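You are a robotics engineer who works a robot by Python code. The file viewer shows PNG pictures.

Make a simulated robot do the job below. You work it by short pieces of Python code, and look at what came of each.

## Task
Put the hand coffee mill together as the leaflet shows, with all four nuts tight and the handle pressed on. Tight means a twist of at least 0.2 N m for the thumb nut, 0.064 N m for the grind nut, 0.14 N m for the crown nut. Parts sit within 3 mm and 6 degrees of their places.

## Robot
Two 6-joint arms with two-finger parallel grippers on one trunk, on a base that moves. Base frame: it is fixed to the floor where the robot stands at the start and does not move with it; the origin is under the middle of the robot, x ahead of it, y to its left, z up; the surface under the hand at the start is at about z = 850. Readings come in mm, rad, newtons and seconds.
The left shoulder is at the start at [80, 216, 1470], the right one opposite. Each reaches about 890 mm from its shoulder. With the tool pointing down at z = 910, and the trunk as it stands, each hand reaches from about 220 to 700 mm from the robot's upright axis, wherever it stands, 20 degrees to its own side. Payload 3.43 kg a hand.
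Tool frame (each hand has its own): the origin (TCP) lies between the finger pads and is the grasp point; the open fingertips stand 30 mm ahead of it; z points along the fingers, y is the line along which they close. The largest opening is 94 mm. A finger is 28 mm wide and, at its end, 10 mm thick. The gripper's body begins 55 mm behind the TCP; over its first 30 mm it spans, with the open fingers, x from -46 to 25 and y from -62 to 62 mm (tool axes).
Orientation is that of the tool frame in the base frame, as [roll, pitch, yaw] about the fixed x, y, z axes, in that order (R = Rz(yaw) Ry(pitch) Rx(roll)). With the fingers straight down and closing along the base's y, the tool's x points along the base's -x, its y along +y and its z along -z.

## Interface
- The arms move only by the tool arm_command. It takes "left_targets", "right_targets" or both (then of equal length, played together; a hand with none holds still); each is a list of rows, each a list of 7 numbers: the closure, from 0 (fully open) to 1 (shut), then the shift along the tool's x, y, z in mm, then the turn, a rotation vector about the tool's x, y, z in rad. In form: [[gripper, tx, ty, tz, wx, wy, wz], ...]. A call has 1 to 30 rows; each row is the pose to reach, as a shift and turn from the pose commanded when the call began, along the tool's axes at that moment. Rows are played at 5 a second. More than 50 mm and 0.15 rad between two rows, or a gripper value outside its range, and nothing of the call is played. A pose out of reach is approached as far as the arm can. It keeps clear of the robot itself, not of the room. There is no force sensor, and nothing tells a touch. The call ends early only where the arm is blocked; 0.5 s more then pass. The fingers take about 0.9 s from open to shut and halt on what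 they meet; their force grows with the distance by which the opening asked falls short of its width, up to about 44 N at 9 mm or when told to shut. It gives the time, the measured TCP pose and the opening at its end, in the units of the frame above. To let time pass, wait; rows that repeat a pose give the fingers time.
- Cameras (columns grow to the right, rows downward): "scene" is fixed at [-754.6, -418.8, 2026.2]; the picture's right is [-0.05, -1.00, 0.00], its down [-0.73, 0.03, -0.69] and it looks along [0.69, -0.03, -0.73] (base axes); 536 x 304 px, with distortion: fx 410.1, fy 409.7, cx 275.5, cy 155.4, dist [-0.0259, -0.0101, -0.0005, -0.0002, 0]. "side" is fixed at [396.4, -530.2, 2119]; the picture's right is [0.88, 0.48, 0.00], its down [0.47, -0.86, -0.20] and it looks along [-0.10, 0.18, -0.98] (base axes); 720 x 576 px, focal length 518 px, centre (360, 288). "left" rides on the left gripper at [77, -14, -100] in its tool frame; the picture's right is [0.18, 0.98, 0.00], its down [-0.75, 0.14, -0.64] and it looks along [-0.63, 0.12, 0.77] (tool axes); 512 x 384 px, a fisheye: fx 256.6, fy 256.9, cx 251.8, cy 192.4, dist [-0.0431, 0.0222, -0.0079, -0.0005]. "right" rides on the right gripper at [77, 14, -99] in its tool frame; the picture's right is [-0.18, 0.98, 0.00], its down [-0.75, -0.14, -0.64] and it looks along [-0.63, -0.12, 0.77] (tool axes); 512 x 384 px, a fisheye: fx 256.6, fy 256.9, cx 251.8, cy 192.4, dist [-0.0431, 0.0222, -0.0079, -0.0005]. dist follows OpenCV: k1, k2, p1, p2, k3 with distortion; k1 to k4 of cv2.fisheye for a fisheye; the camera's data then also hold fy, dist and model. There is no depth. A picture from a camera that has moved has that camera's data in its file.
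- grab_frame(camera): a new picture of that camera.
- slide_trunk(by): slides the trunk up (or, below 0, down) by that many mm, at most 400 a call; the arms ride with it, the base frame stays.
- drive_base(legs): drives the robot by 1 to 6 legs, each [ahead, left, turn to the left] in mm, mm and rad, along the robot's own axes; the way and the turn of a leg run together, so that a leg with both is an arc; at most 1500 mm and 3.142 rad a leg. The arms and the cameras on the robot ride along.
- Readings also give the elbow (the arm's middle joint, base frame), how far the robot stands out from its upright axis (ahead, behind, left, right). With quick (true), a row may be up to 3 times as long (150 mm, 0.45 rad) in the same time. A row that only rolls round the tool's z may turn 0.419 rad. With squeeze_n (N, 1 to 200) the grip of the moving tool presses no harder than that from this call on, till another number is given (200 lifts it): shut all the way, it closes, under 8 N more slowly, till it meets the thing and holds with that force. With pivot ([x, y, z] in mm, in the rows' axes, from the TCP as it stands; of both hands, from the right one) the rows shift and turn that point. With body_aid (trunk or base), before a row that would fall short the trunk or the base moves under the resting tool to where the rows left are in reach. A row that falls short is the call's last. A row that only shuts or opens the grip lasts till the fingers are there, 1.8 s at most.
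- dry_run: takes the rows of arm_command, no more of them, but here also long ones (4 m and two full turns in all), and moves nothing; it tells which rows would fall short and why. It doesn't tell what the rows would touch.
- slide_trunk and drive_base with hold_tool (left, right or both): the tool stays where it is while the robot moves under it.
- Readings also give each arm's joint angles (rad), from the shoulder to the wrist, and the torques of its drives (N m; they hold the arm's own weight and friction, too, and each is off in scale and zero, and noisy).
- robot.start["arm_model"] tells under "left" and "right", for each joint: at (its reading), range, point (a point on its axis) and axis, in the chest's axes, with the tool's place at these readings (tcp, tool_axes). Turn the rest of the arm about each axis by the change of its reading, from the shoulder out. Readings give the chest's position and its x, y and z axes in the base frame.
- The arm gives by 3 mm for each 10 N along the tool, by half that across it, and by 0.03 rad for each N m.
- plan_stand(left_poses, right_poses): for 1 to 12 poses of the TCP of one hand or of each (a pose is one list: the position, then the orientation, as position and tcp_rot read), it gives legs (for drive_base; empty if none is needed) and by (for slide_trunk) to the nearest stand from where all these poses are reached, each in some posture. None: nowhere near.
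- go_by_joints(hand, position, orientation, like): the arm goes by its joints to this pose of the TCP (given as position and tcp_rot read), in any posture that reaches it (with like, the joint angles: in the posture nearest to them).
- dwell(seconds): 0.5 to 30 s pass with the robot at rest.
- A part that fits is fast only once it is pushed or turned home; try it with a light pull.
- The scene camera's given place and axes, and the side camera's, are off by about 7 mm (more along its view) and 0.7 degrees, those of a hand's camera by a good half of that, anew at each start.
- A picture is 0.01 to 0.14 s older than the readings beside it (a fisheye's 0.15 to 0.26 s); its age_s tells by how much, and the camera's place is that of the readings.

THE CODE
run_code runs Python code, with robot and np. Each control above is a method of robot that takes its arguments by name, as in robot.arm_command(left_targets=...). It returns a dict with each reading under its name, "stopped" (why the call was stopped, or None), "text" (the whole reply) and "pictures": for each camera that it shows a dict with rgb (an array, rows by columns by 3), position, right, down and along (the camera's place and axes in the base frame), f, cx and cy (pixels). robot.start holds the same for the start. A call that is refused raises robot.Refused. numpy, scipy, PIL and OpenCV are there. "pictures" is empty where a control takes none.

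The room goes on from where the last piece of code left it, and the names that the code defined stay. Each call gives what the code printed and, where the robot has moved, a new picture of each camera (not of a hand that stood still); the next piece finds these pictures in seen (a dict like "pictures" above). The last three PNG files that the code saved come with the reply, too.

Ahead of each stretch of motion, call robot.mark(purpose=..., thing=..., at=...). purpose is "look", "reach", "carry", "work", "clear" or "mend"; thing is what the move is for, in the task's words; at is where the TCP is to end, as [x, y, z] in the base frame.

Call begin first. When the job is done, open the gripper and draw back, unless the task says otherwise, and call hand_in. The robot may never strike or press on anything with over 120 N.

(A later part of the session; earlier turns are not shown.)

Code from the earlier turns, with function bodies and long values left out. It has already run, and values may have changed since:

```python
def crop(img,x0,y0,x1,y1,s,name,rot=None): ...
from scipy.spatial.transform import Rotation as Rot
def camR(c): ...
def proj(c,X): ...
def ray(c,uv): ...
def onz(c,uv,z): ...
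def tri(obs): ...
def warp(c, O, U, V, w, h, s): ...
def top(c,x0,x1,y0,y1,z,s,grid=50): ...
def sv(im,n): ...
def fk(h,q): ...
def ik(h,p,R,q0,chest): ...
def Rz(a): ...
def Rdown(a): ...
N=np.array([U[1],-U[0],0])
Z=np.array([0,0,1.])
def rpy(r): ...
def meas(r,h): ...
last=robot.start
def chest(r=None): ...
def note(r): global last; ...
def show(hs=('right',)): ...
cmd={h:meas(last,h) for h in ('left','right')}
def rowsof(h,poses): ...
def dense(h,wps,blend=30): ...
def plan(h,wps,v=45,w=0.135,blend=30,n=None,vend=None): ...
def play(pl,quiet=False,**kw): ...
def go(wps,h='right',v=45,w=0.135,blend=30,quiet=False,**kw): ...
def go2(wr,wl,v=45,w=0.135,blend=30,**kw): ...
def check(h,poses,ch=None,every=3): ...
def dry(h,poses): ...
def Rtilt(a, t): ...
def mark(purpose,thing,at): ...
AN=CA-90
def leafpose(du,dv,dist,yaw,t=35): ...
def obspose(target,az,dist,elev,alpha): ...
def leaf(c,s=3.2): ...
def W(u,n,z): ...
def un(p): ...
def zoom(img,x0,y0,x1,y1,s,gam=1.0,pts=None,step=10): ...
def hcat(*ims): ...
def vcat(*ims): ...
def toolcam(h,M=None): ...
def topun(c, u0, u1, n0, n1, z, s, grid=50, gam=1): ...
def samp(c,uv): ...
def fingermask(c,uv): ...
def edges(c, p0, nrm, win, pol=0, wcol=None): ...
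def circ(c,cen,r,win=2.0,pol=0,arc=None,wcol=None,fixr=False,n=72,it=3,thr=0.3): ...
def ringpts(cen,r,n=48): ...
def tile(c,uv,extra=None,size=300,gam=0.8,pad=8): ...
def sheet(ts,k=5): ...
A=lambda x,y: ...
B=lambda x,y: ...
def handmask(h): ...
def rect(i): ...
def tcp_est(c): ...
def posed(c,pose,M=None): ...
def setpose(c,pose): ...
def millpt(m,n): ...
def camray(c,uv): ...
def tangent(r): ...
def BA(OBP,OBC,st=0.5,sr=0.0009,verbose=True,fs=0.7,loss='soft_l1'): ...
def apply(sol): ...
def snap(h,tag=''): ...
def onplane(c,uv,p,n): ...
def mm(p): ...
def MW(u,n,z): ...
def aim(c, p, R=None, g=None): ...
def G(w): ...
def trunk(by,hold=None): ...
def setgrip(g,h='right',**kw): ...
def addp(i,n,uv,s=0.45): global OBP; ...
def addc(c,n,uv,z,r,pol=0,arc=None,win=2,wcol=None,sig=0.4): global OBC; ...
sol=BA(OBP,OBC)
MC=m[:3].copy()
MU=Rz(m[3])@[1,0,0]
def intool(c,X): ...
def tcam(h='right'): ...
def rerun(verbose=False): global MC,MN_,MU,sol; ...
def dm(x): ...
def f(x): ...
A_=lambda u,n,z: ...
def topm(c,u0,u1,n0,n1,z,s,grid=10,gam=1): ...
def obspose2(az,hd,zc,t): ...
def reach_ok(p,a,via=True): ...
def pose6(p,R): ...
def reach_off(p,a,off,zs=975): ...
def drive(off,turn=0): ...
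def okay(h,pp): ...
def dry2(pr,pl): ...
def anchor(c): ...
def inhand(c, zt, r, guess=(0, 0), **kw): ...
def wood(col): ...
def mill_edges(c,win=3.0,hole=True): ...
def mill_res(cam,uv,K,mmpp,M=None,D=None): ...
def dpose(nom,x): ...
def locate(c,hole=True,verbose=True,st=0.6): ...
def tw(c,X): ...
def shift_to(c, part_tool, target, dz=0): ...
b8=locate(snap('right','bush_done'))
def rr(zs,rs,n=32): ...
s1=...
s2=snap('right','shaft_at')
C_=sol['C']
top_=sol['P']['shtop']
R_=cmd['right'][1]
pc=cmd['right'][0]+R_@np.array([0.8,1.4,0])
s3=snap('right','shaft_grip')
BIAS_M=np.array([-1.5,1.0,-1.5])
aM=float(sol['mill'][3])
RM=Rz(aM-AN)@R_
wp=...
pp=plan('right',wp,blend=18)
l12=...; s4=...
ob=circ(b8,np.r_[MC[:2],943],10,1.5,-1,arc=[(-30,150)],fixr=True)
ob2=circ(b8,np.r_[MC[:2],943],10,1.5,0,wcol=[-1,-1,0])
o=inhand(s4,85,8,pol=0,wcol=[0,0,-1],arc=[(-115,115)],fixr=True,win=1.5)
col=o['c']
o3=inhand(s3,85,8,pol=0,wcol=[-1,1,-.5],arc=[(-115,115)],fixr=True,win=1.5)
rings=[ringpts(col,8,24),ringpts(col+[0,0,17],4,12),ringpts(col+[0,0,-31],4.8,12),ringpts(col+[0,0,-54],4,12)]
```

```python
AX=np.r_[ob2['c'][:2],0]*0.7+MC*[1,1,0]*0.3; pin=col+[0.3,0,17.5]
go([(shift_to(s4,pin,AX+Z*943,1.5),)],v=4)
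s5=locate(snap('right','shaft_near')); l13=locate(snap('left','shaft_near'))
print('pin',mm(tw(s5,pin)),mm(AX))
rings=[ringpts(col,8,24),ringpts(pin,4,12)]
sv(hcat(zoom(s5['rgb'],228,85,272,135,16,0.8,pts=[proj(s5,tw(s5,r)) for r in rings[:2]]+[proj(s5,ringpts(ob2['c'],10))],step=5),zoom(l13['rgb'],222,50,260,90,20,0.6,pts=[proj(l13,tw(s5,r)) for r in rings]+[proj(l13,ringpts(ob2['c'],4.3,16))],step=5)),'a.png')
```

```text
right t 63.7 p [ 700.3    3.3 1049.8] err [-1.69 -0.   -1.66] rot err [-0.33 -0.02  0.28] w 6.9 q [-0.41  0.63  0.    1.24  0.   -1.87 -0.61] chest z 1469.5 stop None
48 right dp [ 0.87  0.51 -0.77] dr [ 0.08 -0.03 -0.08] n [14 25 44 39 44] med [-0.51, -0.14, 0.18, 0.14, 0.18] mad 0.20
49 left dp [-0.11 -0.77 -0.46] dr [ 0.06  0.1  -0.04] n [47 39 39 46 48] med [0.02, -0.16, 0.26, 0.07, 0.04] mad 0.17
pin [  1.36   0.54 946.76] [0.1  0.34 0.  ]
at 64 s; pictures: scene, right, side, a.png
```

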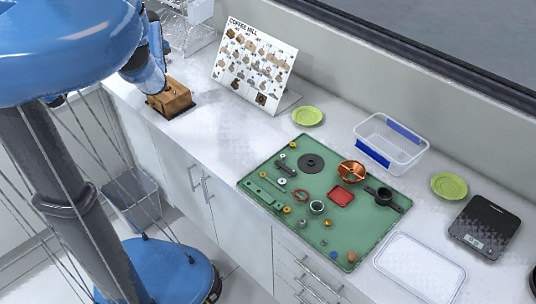

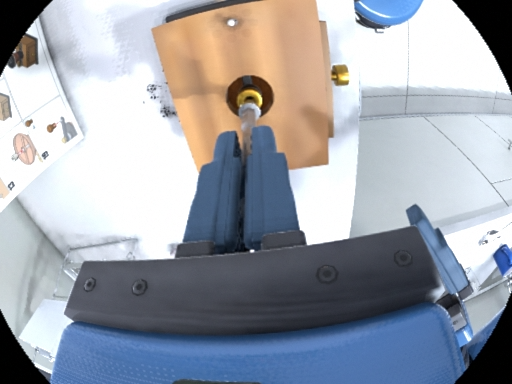

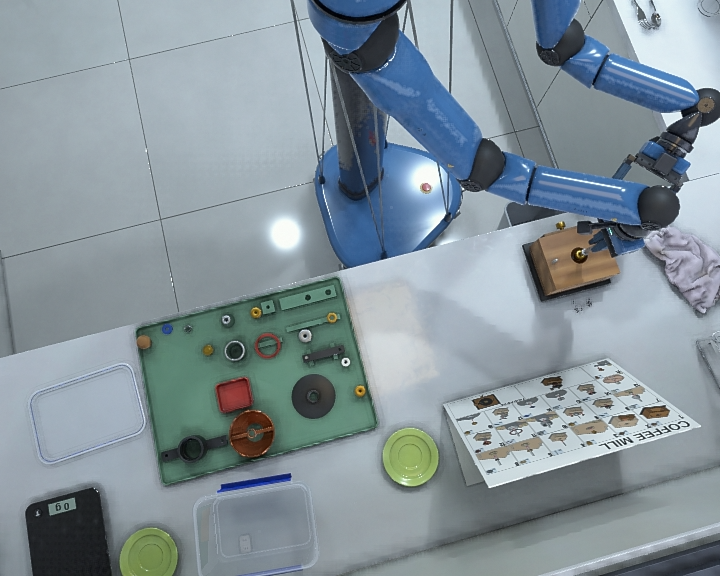

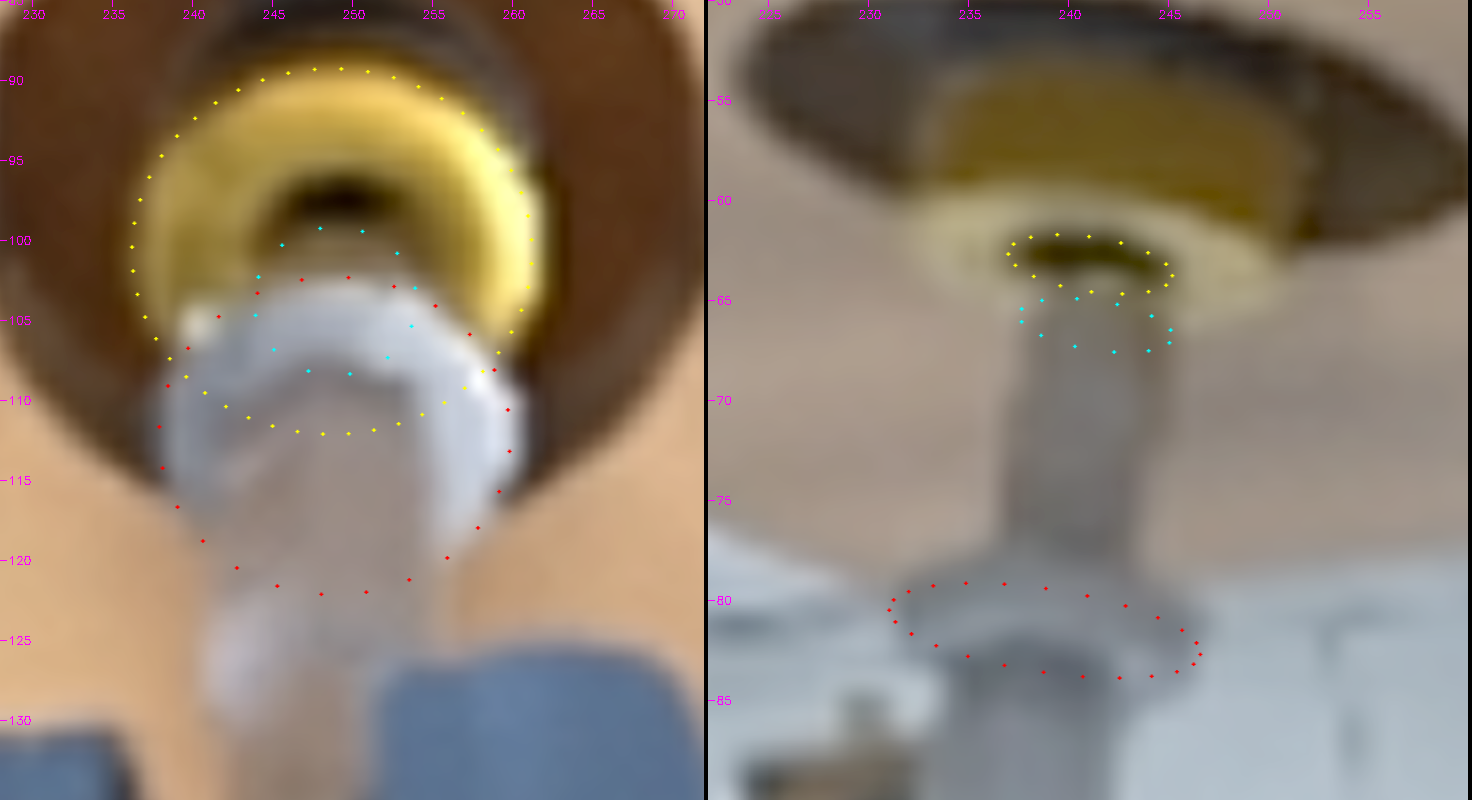

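```python
def fz(r=None):
    # rough upward force on the right hand from the shoulder and elbow drives, against a free reading
    return np.array((r or last)['right_joint torques'])
go([(shift_to(s5,pin,AX+Z*943,1.2),)],v=3,quiet=True)
s6=locate(snap('right','shaft_near2'),verbose=False); e=tw(s6,pin)-AX; print('pin',mm(tw(s6,pin))); T0=fz()
if np.linalg.norm(e[:2])<0.9:
    pc=cmd['right'][0]-e*[1,1,0]*0.7
    go([(pc-Z*(e[2]-943+6),)],v=3,quiet=True)
    s7=locate(snap('right','shaft_in1'),verbose=False); print('pin',mm(tw(s7,pin)),fz()-T0)
    if tw(s7,pin)[2]<939.5:
        go([(cmd['right'][0]-Z*(tw(s7,pin)[2]-(943-15.0)+1.0),)],v=4,quiet=True)
        s8=locate(snap('right','shaft_in2'),verbose=False); print('pin',mm(tw(s8,pin)),fz()-T0)
l14=locate(snap('left','shaft_in'),verbose=False)
sv(zoom(l14['rgb'],215,48,265,108,16,0.6,step=5),'a.png')
```

```text
pin [  1.24  -0.33 944.58]
at 65 s; pictures: scene, side, a.png
```

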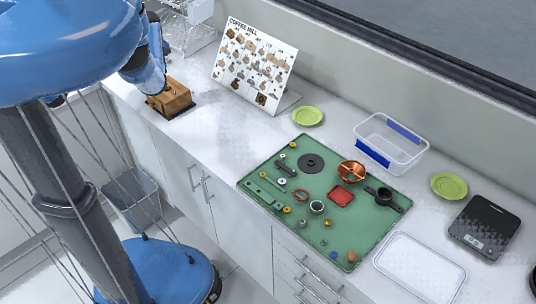

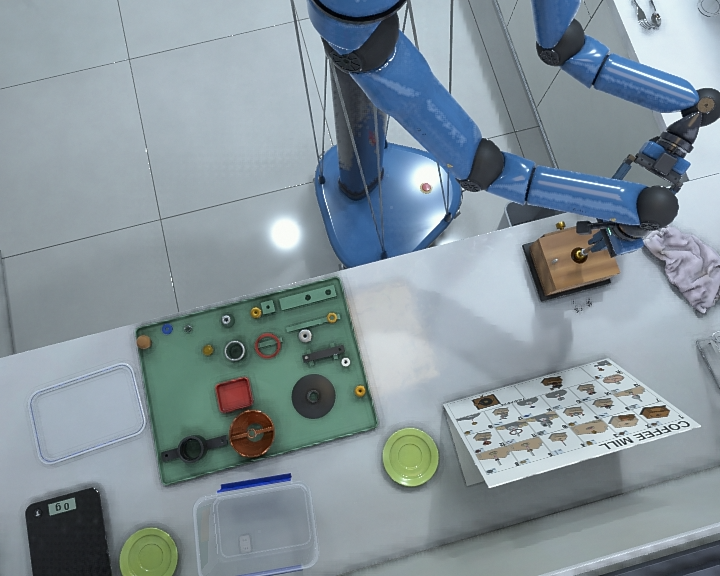

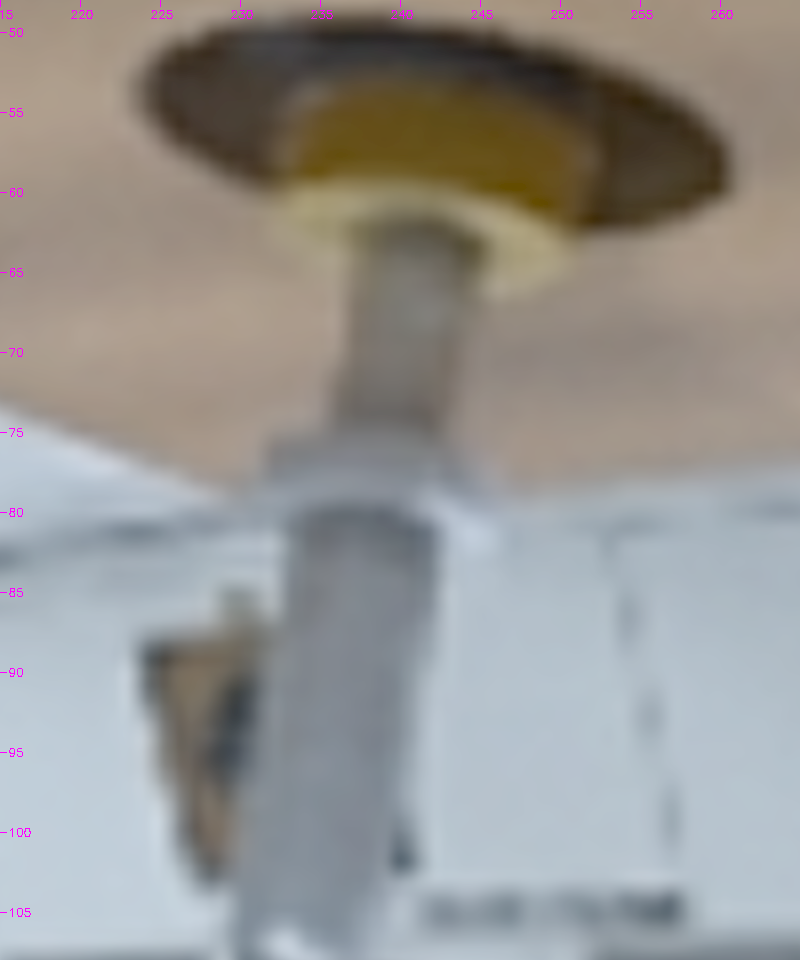

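```python
pc=cmd['right'][0]-e*[1,1,0]*1.0
go([(pc,),(pc-Z*7,)],v=3,blend=0,quiet=True)
s7=locate(snap('right','shaft_in1'),verbose=False); print('pin',mm(tw(s7,pin)),fz()-T0)
if tw(s7,pin)[2]<939.5:
    go([(cmd['right'][0]-Z*(tw(s7,pin)[2]-(943-15.0)+1.0),)],v=4,quiet=True)
    s8=locate(snap('right','shaft_in2'),verbose=False); print('pin',mm(tw(s8,pin)),fz()-T0)
l14=locate(snap('left','shaft_in'),verbose=False)
sv(zoom(l14['rgb'],215,48,265,108,16,0.6,step=5),'a.png')
```

```text
pin [  0.58   0.5  938.17] [-0.14 -0.81 -0.02  0.51  0.01 -0.05  0.01]
pin [  0.28  -0.16 928.5 ] [-0.63 -2.93  0.07 -0.45  0.19  0.12 -0.02]
at 67 s; pictures: scene, right, side, a.png
```

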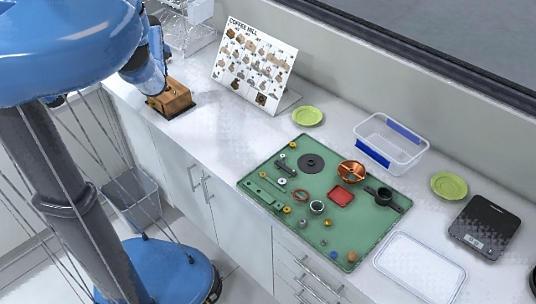

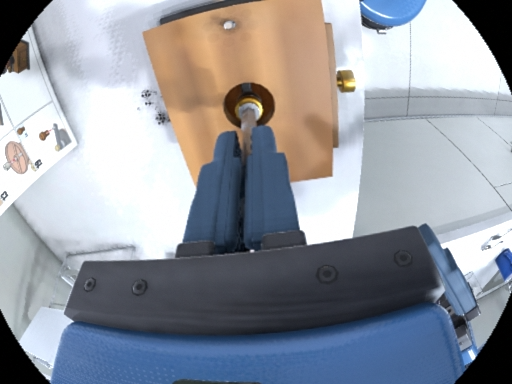

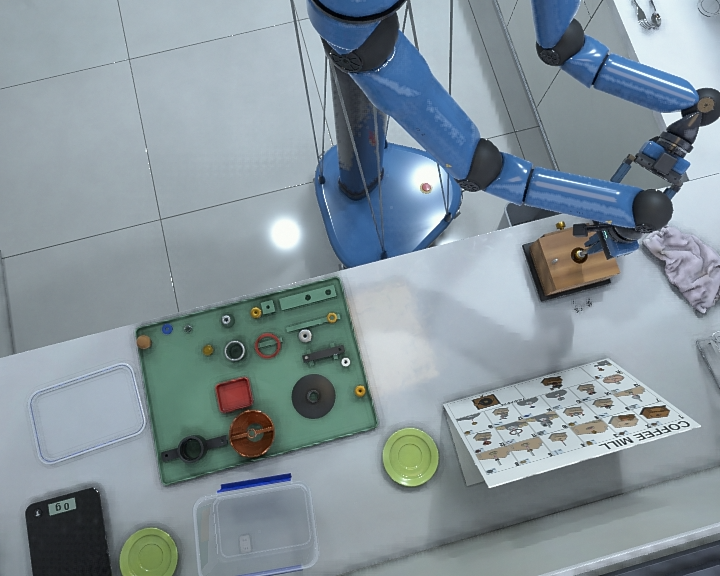

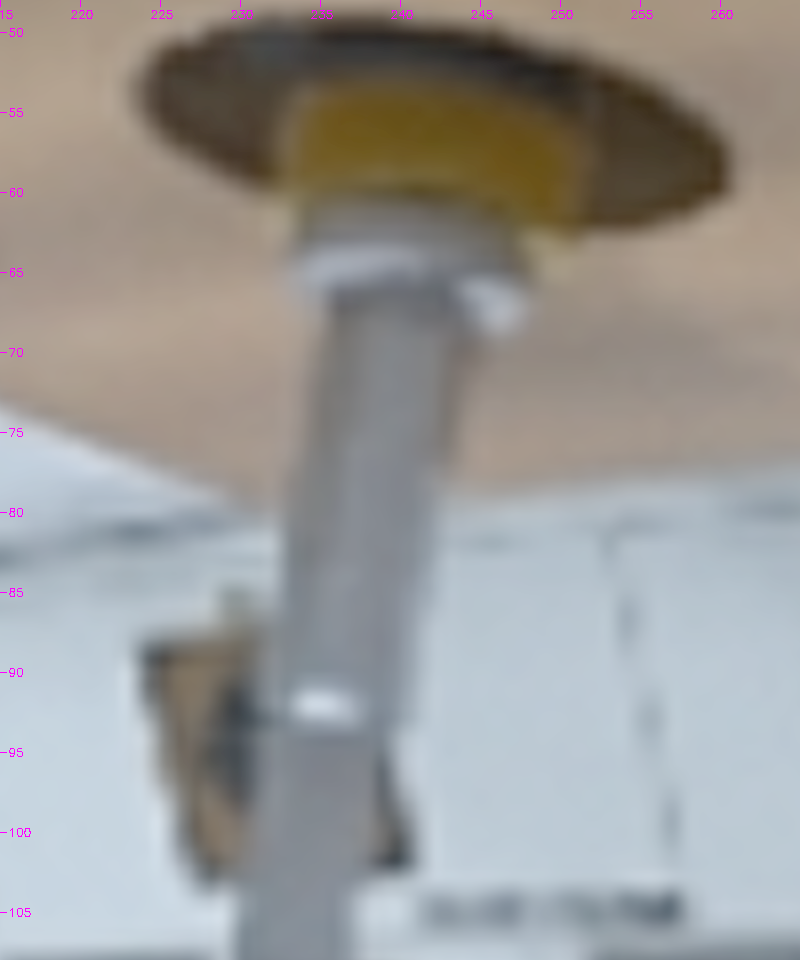

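```python
pc=cmd['right'][0]; R_=cmd['right'][1]
mark('work','shaft',MW(0,0,1030))
play({'right':[(pc-Z*1.2,R_,1),(pc-Z*2.2,R_,1)]},quiet=True); print(fz()-T0, last['right_position'])
mark('clear','shaft',MW(0,0,1032))
play({'right':[(pc+Z*0.5,R_,1),(pc+Z*1,R_,G(34))]},quiet=True); setgrip(G(34))
s9=locate(snap('right','shaft_rel')); l15=locate(snap('left','shaft_rel'))
ax=np.array([AX+Z*z for z in (946,977,1031,1043,1051,1063)])
sv(hcat(zoom(s9['rgb'],225,85,275,250,6.5,0.8,pts=[proj(s9,ax)]),zoom(s9['rgb'],232,92,268,140,22,0.8,step=5)),'a.png')
sv(hcat(topm(s9,-14,14,-14,14,946,25,5),topm(s9,-14,14,-14,14,977,25,5)),'b.png')
```

```text
[-0.38 -3.96  0.08 -2.09  0.17  0.4  -0.02] [697.6, 4.2, 1030.1]
right t 68.4 p [ 698.8    3.2 1029.6] err [-1.76  1.9  -2.13] rot err [-0.41 -0.02  0.17] w 33.8 q [-0.41  0.61  0.    1.2  -0.   -1.81 -0.61] chest z 1469.6 stop None
55 right dp [ 0.3   0.17 -0.12] dr [ 0.04 -0.02 -0.08] n [13 24 35 47 48] med [-0.49, -0.19, 0.14, 0.06, 0.22] mad 0.20
56 left dp [ 0.41 -1.17  0.2 ] dr [ 0.02  0.1  -0.05] n [47 38 35 46 44] med [0.04, -0.12, 0.23, 0.08, 0.04] mad 0.17
at 68 s; pictures: scene, right, side, a.png, b.png
```

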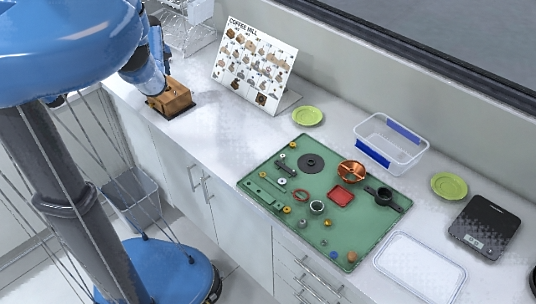

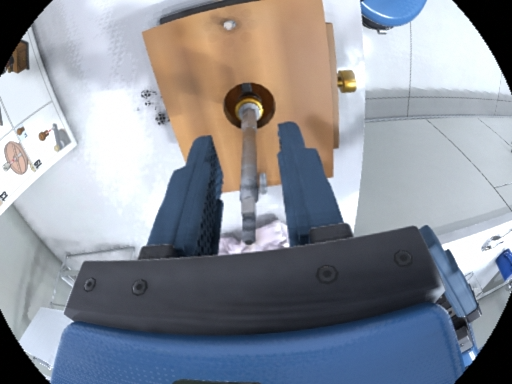

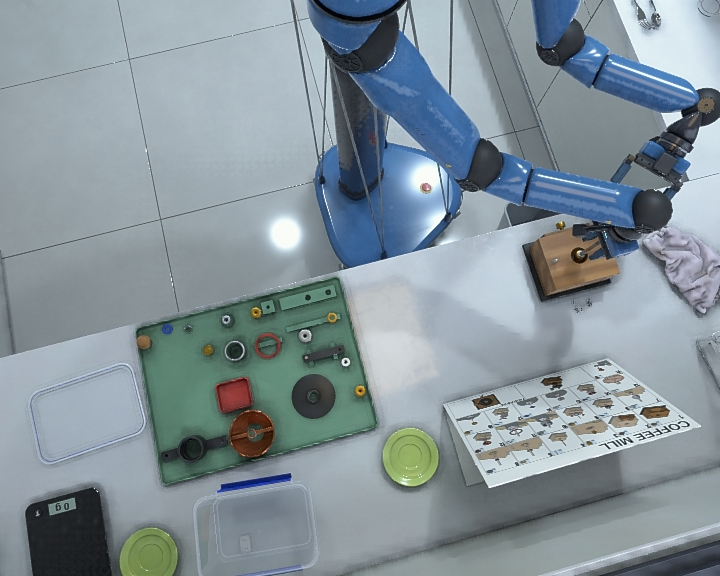

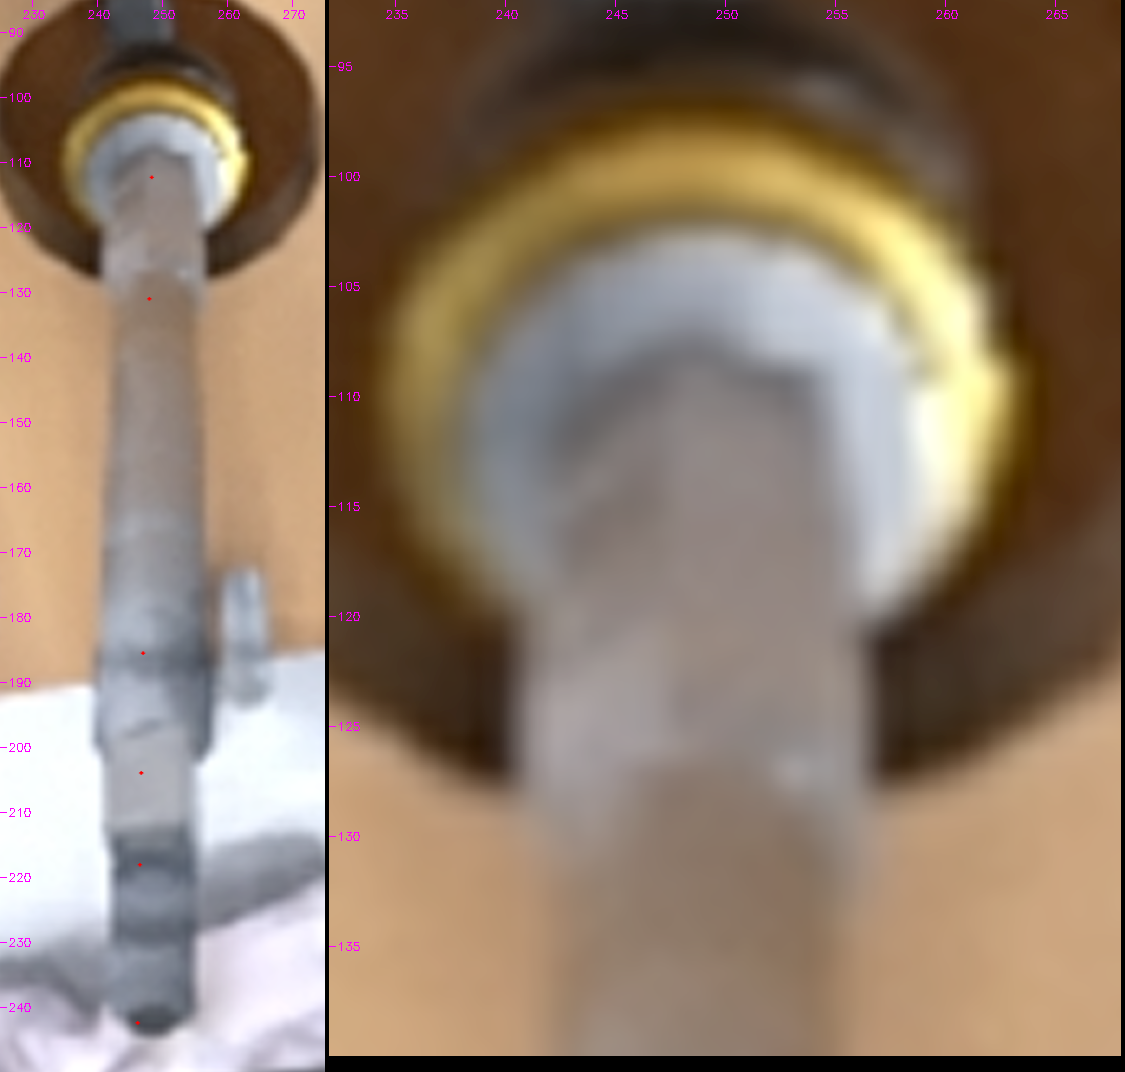

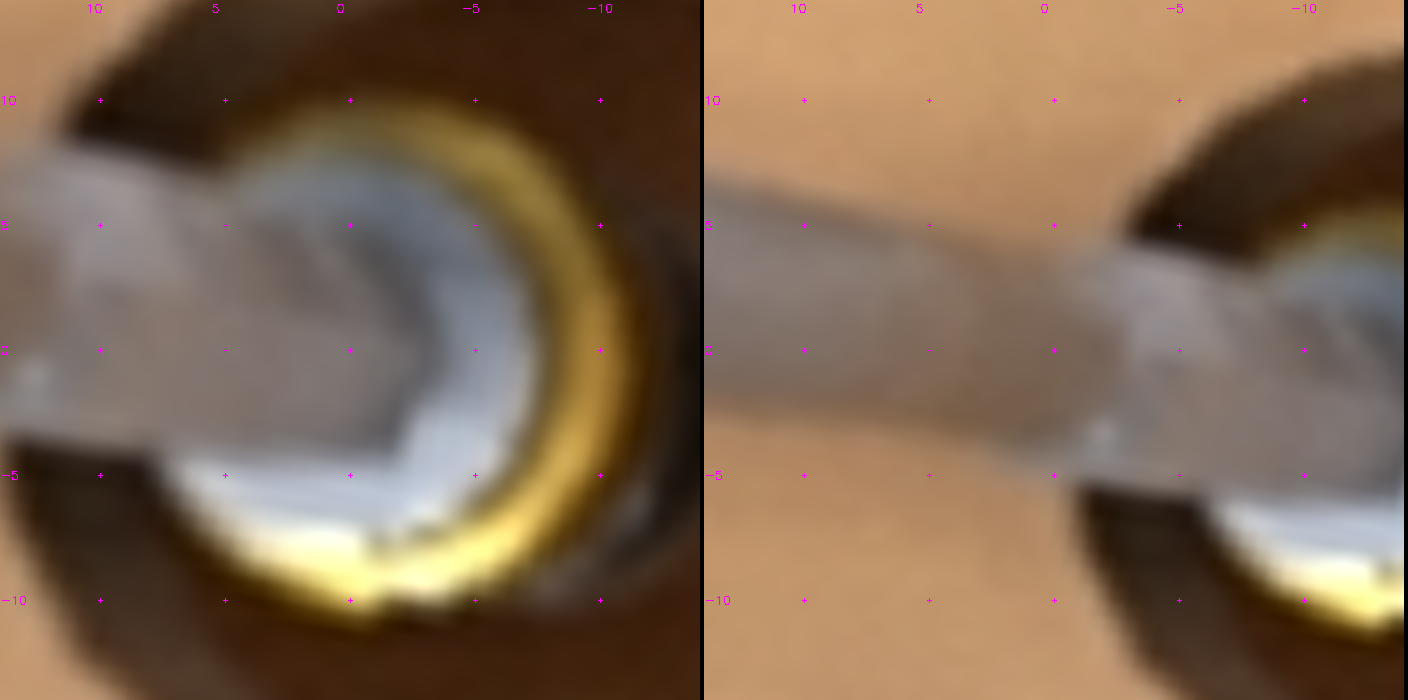

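```python
def at(Gt,X,R): return np.asarray(X,float)-R@np.asarray(Gt,float)
GW=np.array([-7,0,26.6]); C_=sol['C']
pw=C_['washh'][:3].copy(); print(un(pw)); pw[2]-=1.5
RW=Rtilt(-155,-28)
pc=cmd['right'][0]
wp=[(pc-MU*55,),(MW(-200,30,1020),Rtilt(0,-5)),(W(120,540,985),Rtilt(-70,-12),G(40)),(W(-40,500,935),Rtilt(-135,-24)),(at(GW,pw+Z*24,RW),RW)]
pp=plan('right',wp,blend=25); print(len(pp)); check('right',pp); print(okay('right',pp))
q=np.array(last['right_joint angles'])
for nm,X,a in [('washer',pw,-155),('mill hi',AX+Z*1075,-135),('mill lo',AX+Z*947,-135),('spring',W(-436,406,857),-200),('spring',W(-436,406,857),-220),('cone',W(-341,405,855),-200)]:
    R=Rtilt(a,-28); q,e=ik('right',at(GW,X,R),R,[.5,.3,0,1.5,0,-1.7,1.8],chest()); print(nm,q,round(e,1))
```

```text
[-89.93 461.32 861.09]
29
0 [ 681.  -17. 1032.] q [-0.38  0.55  1.32  0.   -1.87 -0.64] e 0.0 elb [ 368.  -53. 1180.] wr [ 681.  -18. 1237.]
3 [ 624.  -86. 1027.] q [-0.25  0.4   1.55 -0.01 -1.98 -0.46] e 0.0 elb [ 322.  -80. 1150.] wr [ 631.  -85. 1232.]
5 [ 594. -128. 1023.] q [-0.16  0.33  1.63 -0.01 -2.01 -0.29] e 5.0 elb [ 299.  -94. 1138.] wr [ 605. -127. 1225.]
6 [ 578. -148. 1021.] q [-0.11  0.29  1.67 -0.02 -2.01 -0.21] e 9.1 elb [ 287.  -99. 1133.] wr [ 590. -147. 1220.]
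7 [ 565. -167. 1018.] q [-0.06  0.26  1.69 -0.01 -2.01 -0.13] e 11.8 elb [ 276. -104. 1130.] wr [ 578. -168. 1215.]
8 [ 552. -184. 1014.] q [-0.01  0.24  1.71  0.01 -2.01 -0.05] e 13.4 elb [ 268. -109. 1127.] wr [ 566. -189. 1211.]
9 [ 540. -201. 1010.] q [ 0.05  0.22  1.72  0.02 -2.01  0.03] e 14.6 elb [ 260. -114. 1125.] wr [ 554. -209. 1206.]
10 [ 527. -218. 1007.] q [ 0.11  0.21  1.73  0.04 -2.01  0.11] e 15.3 elb [ 252. -118. 1123.] wr [ 541. -230. 1202.]
11 [ 514. -235. 1003.] q [ 0.16  0.2   1.73  0.05 -2.01  0.19] e 15.7 elb [ 246. -122. 1122.] wr [ 528. -251. 1197.]
12 [ 502. -252.  999.] q [ 0.22  0.19  1.73  0.06 -2.01  0.27] e 15.7 elb [ 240. -126. 1121.] wr [ 515. -272. 1193.]
13 [ 489. -269.  995.] q [ 0.28  0.18  1.72  0.08 -2.01  0.34] e 15.3 elb [ 236. -130. 1120.] wr [ 502. -293. 1190.]
14 [ 477. -286.  992.] q [ 0.34  0.18  1.72  0.09 -2.01  0.42] e 14.6 elb [ 232. -135. 1120.] wr [ 488. -314. 1186.]
15 [ 464. -303.  988.] q [ 0.4   0.18  1.7   0.11 -2.01  0.49] e 13.4 elb [ 228. -140. 1120.] wr [ 474. -335. 1182.]
16 [ 450. -317.  984.] q [ 0.46  0.18  1.69  0.12 -2.01  0.56] e 11.9 elb [ 224. -145. 1120.] wr [ 458. -354. 1178.]
17 [ 434. -327.  978.] q [ 0.53  0.16  1.69  0.16 -2.01  0.64] e 9.6 elb [ 216. -146. 1118.] wr [ 437. -370. 1173.]
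18 [ 418. -336.  973.] q [ 0.59  0.15  1.69  0.19 -2.01  0.71] e 6.8 elb [ 208. -146. 1117.] wr [ 414. -385. 1167.]
19 [ 401. -345.  967.] q [ 0.66  0.14  1.69  0.23 -2.01  0.78] e 3.7 elb [ 201. -147. 1116.] wr [ 391. -400. 1162.]
21 [ 369. -363.  956.] q [ 0.8   0.12  1.68  0.29 -1.99  0.91] e 0.0 elb [ 187. -147. 1114.] wr [ 342. -425. 1149.]
24 [ 319. -389.  939.] q [ 1.    0.1   1.64  0.37 -1.93  1.1 ] e 0.0 elb [ 170. -145. 1113.] wr [ 266. -450. 1127.]
27 [ 251. -402.  914.] q [ 1.25  0.04  1.61  0.45 -1.84  1.21] e 0.0 elb [ 151. -127. 1109.] wr [ 168. -446. 1097.]
28 [ 240. -403.  910.] q [ 1.29  0.03  1.61  0.46 -1.82  1.22] e 0.0 elb [ 149. -125. 1109.] wr [ 153. -444. 1091.]
right hand would fall short: row 6, 7, 8, 9, 10, 11, 12, 13, 14, 15, 16, 17, 18, 19, 20, 26, 27, 28, 29 (row 6: joint 5 at its end (1 is at the shoulder); short by 9.0 mm and 0.052 rad; another posture of the arm reaches the last pose; with body_aid the robot looks for a place from which the rows are in reach)
False
washer [ 1.29  0.03  0.    1.52  0.45 -1.75  1.19] 0.0
mill hi [-0.28  0.43  0.    1.67  0.34 -1.72  2.49] 0.0
mill lo [-0.28  0.35  0.    1.38  0.34 -1.38  2.36] 0.0
spring [ 1.85  0.84  0.    0.22  0.51 -1.19  1.16] 6.8
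spring [ 1.85  0.59  0.    0.7   0.51 -1.25  1.57] 0.0
cone [ 1.79  0.36  0.    1.07  0.48 -1.51  1.38] 0.0
at 68 s; pictures: scene, side
```

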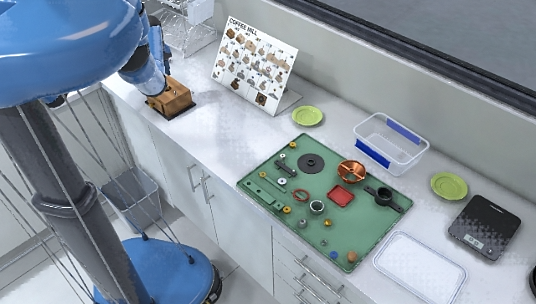

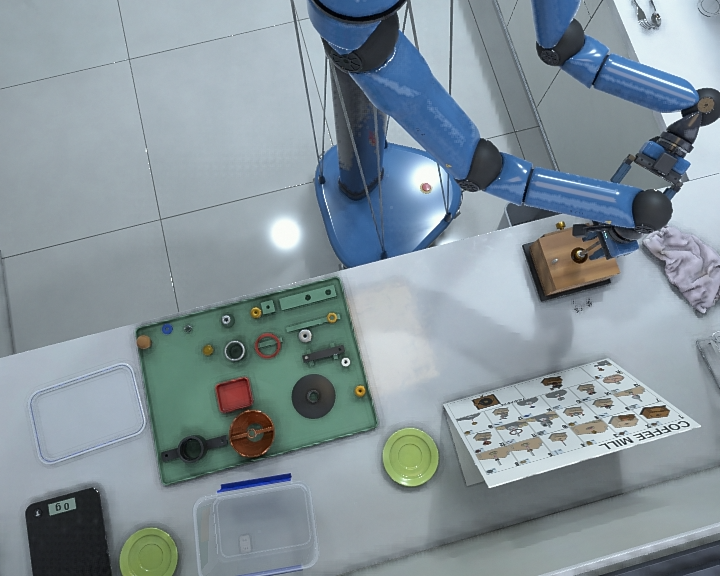

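```python
for aW in (-155,-165):
    RW=Rtilt(aW,-28)
    wp=[(pc-MU*55,),(MW(-200,30,1005),Rtilt(0,0)),(W(150,540,965),Rtilt(-65,0),G(40)),(W(-10,510,930),Rtilt(-130,-14)),(at(GW,pw+Z*24,RW),RW)]
    pp=plan('right',wp,blend=25); print(len(pp)); ok=okay('right',pp); print(aW,ok)
    if ok: break
check('right',pp)
```

```text
29
right hand would fall short: row 26, 27, 28, 29 (row 26: joint 6 at its end (1 is at the shoulder); short by 10.0 mm and 1.99 rad; another posture of the arm reaches the last pose; with body_aid the robot looks for a place from which the rows are in reach)
-155 False
30
right hand would fall short: row 26, 27, 28, 29, 30 (row 26: joint 6 at its end (1 is at the shoulder); short by 9.0 mm and 1.955 rad; another posture of the arm reaches the last pose; with body_aid the robot looks for a place from which the rows are in reach)
-165 False
0 [ 680.  -18. 1032.] q [-0.38  0.55  1.32  0.   -1.87 -0.64] e 0.0 elb [ 368.  -53. 1180.] wr [ 680.  -19. 1237.]
3 [ 622.  -88. 1020.] q [-0.24  0.37  1.57  0.   -1.94 -0.45] e 0.0 elb [ 313.  -81. 1145.] wr [ 622.  -89. 1225.]
6 [ 576. -152. 1006.] q [-0.09  0.25  1.7   0.   -1.95 -0.2 ] e 0.0 elb [ 272.  -99. 1128.] wr [ 576. -152. 1211.]
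9 [ 541. -202.  992.] q [ 0.04  0.18  1.75  0.   -1.93  0.06] e 0.0 elb [ 245. -108. 1120.] wr [ 541. -202. 1197.]
12 [ 507. -251.  978.] q [ 0.19  0.14  1.76  0.   -1.9   0.32] e 0.0 elb [ 226. -115. 1116.] wr [ 507. -251. 1183.]
15 [ 471. -298.  964.] q [ 0.34  0.11  1.75  0.01 -1.86  0.57] e 0.0 elb [ 212. -121. 1114.] wr [ 471. -300. 1169.]
18 [ 424. -328.  952.] q [ 0.52  0.07  1.75  0.09 -1.87  0.8 ] e 0.0 elb [ 194. -123. 1111.] wr [ 418. -347. 1156.]
21 [ 377. -358.  940.] q [ 0.71  0.06  1.73  0.17 -1.86  1.01] e 0.0 elb [ 181. -125. 1110.] wr [ 358. -390. 1142.]
24 [ 327. -384.  928.] q [ 0.92  0.04  1.69  0.26 -1.83  1.2 ] e 0.0 elb [ 168. -127. 1109.] wr [ 288. -423. 1125.]
27 [ 267. -397.  916.] q [ 1.19 -0.01  1.68  0.41 -1.78  1.32] e 0.0 elb [ 153. -112. 1107.] wr [ 190. -429. 1103.]
29 [ 240. -402.  910.] q [ 1.31 -0.02  1.66  0.48 -1.76  1.37] e 0.0 elb [ 149. -108. 1107.] wr [ 147. -427. 1091.]
at 68 s; pictures: scene, side
```

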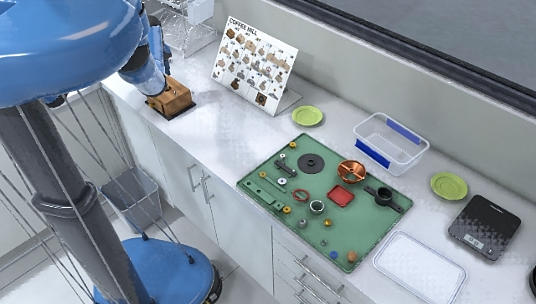

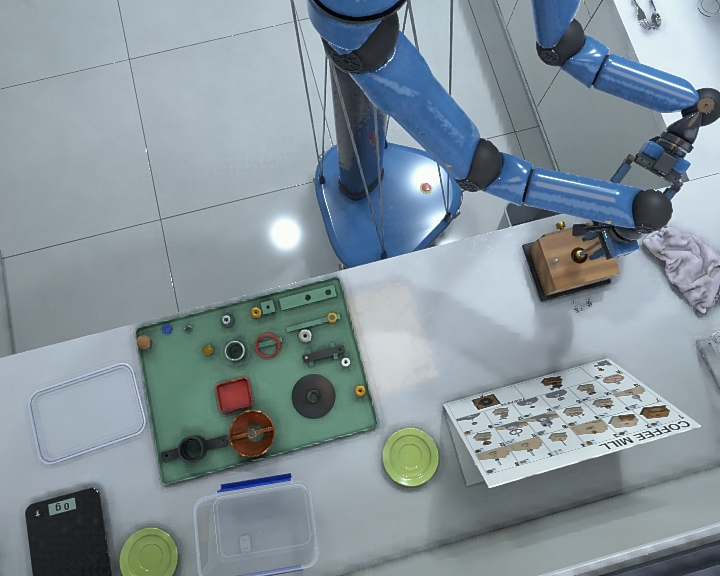

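```python
def rowsof(h,poses):
    p0,R0=cmd[h]; rows=[]; prev=np.zeros(3)
    for p,R,g in poses:
        rv=Rot.from_matrix(R0.T@R).as_rotvec(); n=np.linalg.norm(rv)
        if n>1e-6:
            alt=rv*(1-2*np.pi/n)
            if np.linalg.norm(alt-prev)<np.linalg.norm(rv-prev): rv=alt
        prev=rv
        rows.append([float(np.clip(g,0,1))]+list(map(float,R0.T@(p-p0)))+list(map(float,rv)))
    return rows
RW=Rtilt(-155,-28)
wp=[(pc-MU*55,),(MW(-200,30,1005),Rtilt(0,0)),(W(150,540,965),Rtilt(-65,0),G(40)),(W(-10,510,935),Rtilt(-130,-14)),(at(GW,pw+Z*26,RW),RW)]
pp=plan('right',wp,blend=25,w=0.13); rv=np.array(rowsof('right',pp))[:,4:]; print(len(pp),np.linalg.norm(np.diff(rv,axis=0),axis=1).max())
if okay('right',pp):
    mark('reach','brass washer',at(GW,pw,RW))
    play({'right':pp})
    w1=snap('right','wash_hover'); l16=locate(snap('left','shaft_alone'))
    sv(zoom(w1['rgb'],170,70,330,200,8,0.8,pts=[proj(w1,ringpts(pw+Z*1.5,12))]),'a.png')
    ax=np.array([AX+Z*z for z in (946,977,1031,1043,1051,1063)])
    sv(zoom(l16['rgb'],195,45,265,190,8,0.7,pts=[proj(l16,ax)]),'b.png')
```

```text
30 0.15314731932325887
right t 75.0 p [ 237.6 -403.4  913.4] err [-2.74 -0.28  1.04] rot err [-0.04  0.15 -0.  ] w 39.8 q [ 1.3   0.03  0.    1.61  0.46 -1.83  1.22] chest z 1469.7 stop None
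58 left dp [ 0.12 -1.36  0.59] dr [ 0.03  0.07 -0.06] n [47 40 40 47 44] med [0.0, -0.06, 0.21, 0.08, 0.03] mad 0.16
at 75 s; pictures: scene, right, side, a.png, b.png
```

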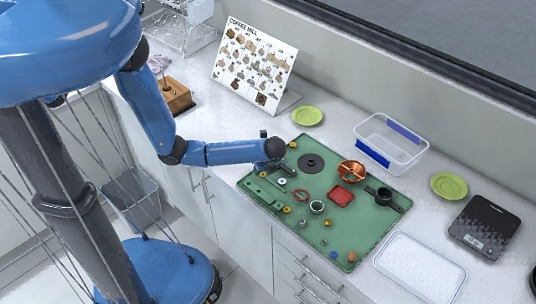

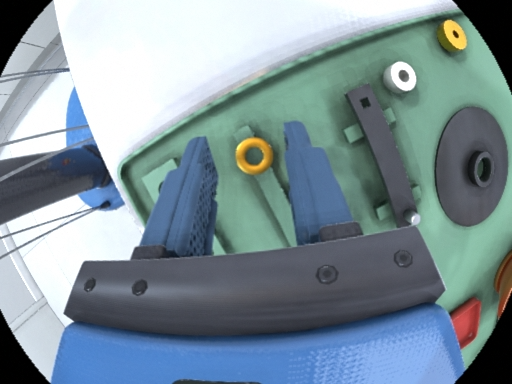

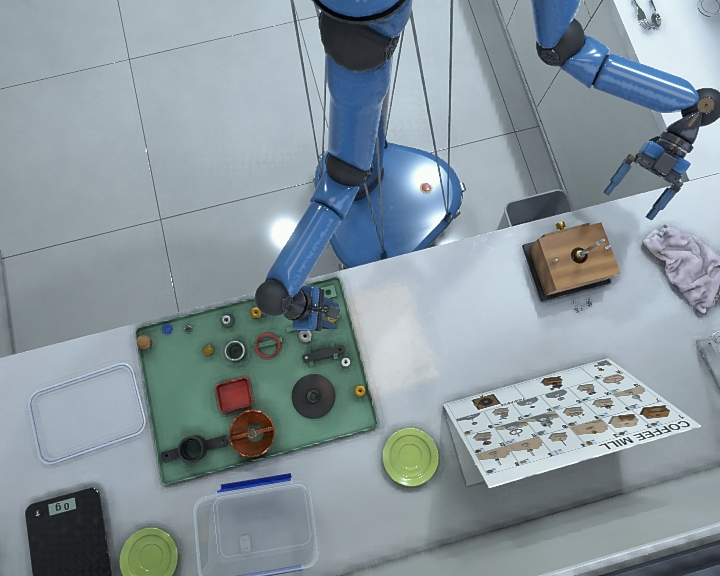

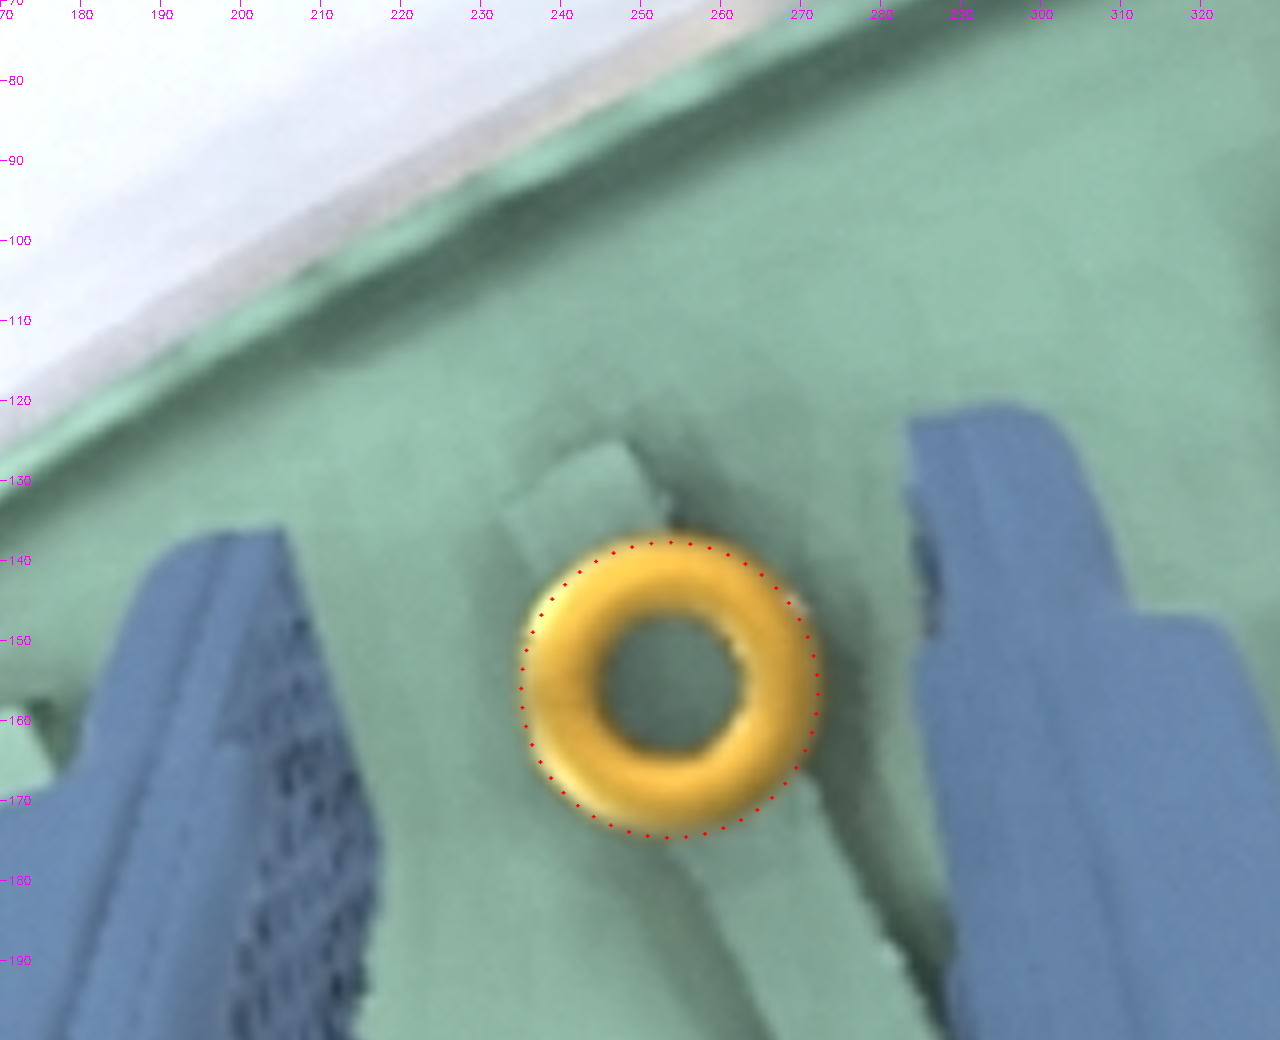

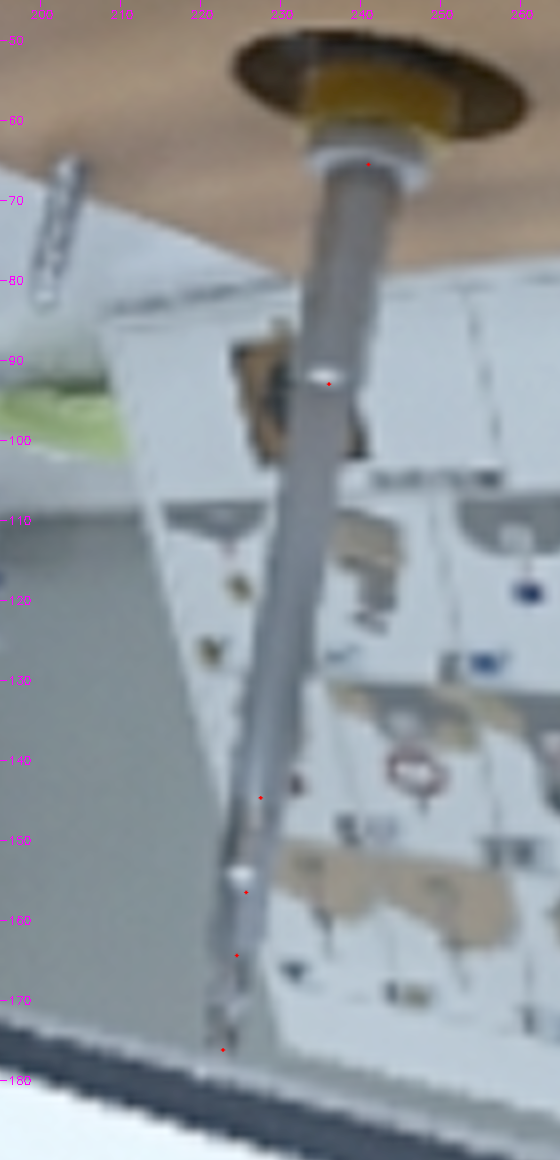

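```python
ts=[addc(w1,'washh',C_['washh'][:3],0,5.5,0,wcol=[1,0,-1]),addc(w1,'whiteh',C_['whiteh'][:3],0,4,1),addc(w1,'white',C_['white'][:3],0,10.3,-1),addc(w1,'nutBh',C_['nutBh'][:3],0,3.2,1),addc(w1,'crankh',C_['crankh'][:3],0,3.2,1)]
rerun(); C_=sol['C']; print({n:un(C_[n][:3]).round(1).tolist() for n in ('washh','white','nutBh','crankh')}, w1['pose'][0]-tcp_est(w1)[0])
MILLFIX=(MC.copy(),MU.copy())
GW=np.array([-7,0,27.0]); pw=C_['washh'][:3]-Z*1.4
tgt=aim(w1,at(GW,pw,RW),RW,G(34))
go([(tgt[0]+Z*10,tgt[1],G(36)),tgt],v=10,blend=4)
w2=snap('right','wash_down')
o=circ(w2,pw+Z*1.4,5.5,1.5,0,wcol=[1,0,-1]); print('washer in tool',intool(w2,o['c']-Z*1.4),o['r'],'G z',tw(w2,GW)[2]); print(fz())
sv(zoom(w2['rgb'],190,110,310,220,10,0.8,pts=[proj(w2,ringpts(o['c'],12))]),'a.png')
```

```text
57 washh [-89.58 461.58 861.09] 5.96 0.05 72
57 whiteh [-82.18 576.45 873.42] 4.17 0.06 72
57 white [-82.17 577.26 872.09] 10.32 0.11 72
57 nutBh [-65.25 654.78 867.63] 3.27 0.1 72
57 crankh [-88.68 542.43 867.73] 3.26 0.29 72
cost 173.78248214904954 1266
right [-5.99  0.05  9.28] [-0.23 -0.37 -0.31] sd [0.27 0.23 0.54] [0.05 0.06 0.06]
left [ 1.3  -1.44  2.03] [-0.84 -0.77 -0.17] sd [0.42 0.36 0.6 ] [0.06 0.07 0.07]
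finger [13.76  0.96 -0.19] [0.19 0.23 0.45]
mill [697.92   2.04 935.    43.15  79.85  64.45  66.11  24.02] [0.3  0.38 0.43 0.12 0.24 0.24 0.27 0.31]
{'washh': [-89.9, 461.5, 861.3], 'white': [-82.6, 575.2, 873.3], 'nutBh': [-66.0, 650.4, 869.8], 'crankh': [-89.0, 541.6, 868.0]} [-0.29  0.01 -1.25]
right t 76.4 p [ 241.7 -402.3  886.5] err [-1.39  0.08 -1.02] rot err [-0.05  0.29  0.01] w 34.8 q [ 1.29  0.03  0.    1.53  0.45 -1.75  1.19] chest z 1469.7 stop None
washer in tool [-7.76 -0.84 26.79] 5.9393043803948595 G z 860.0969056780875
[ 0.31  8.4  -0.08  6.68  0.42 -0.23  0.  ]
at 76 s; pictures: scene, right, side, a.png
```

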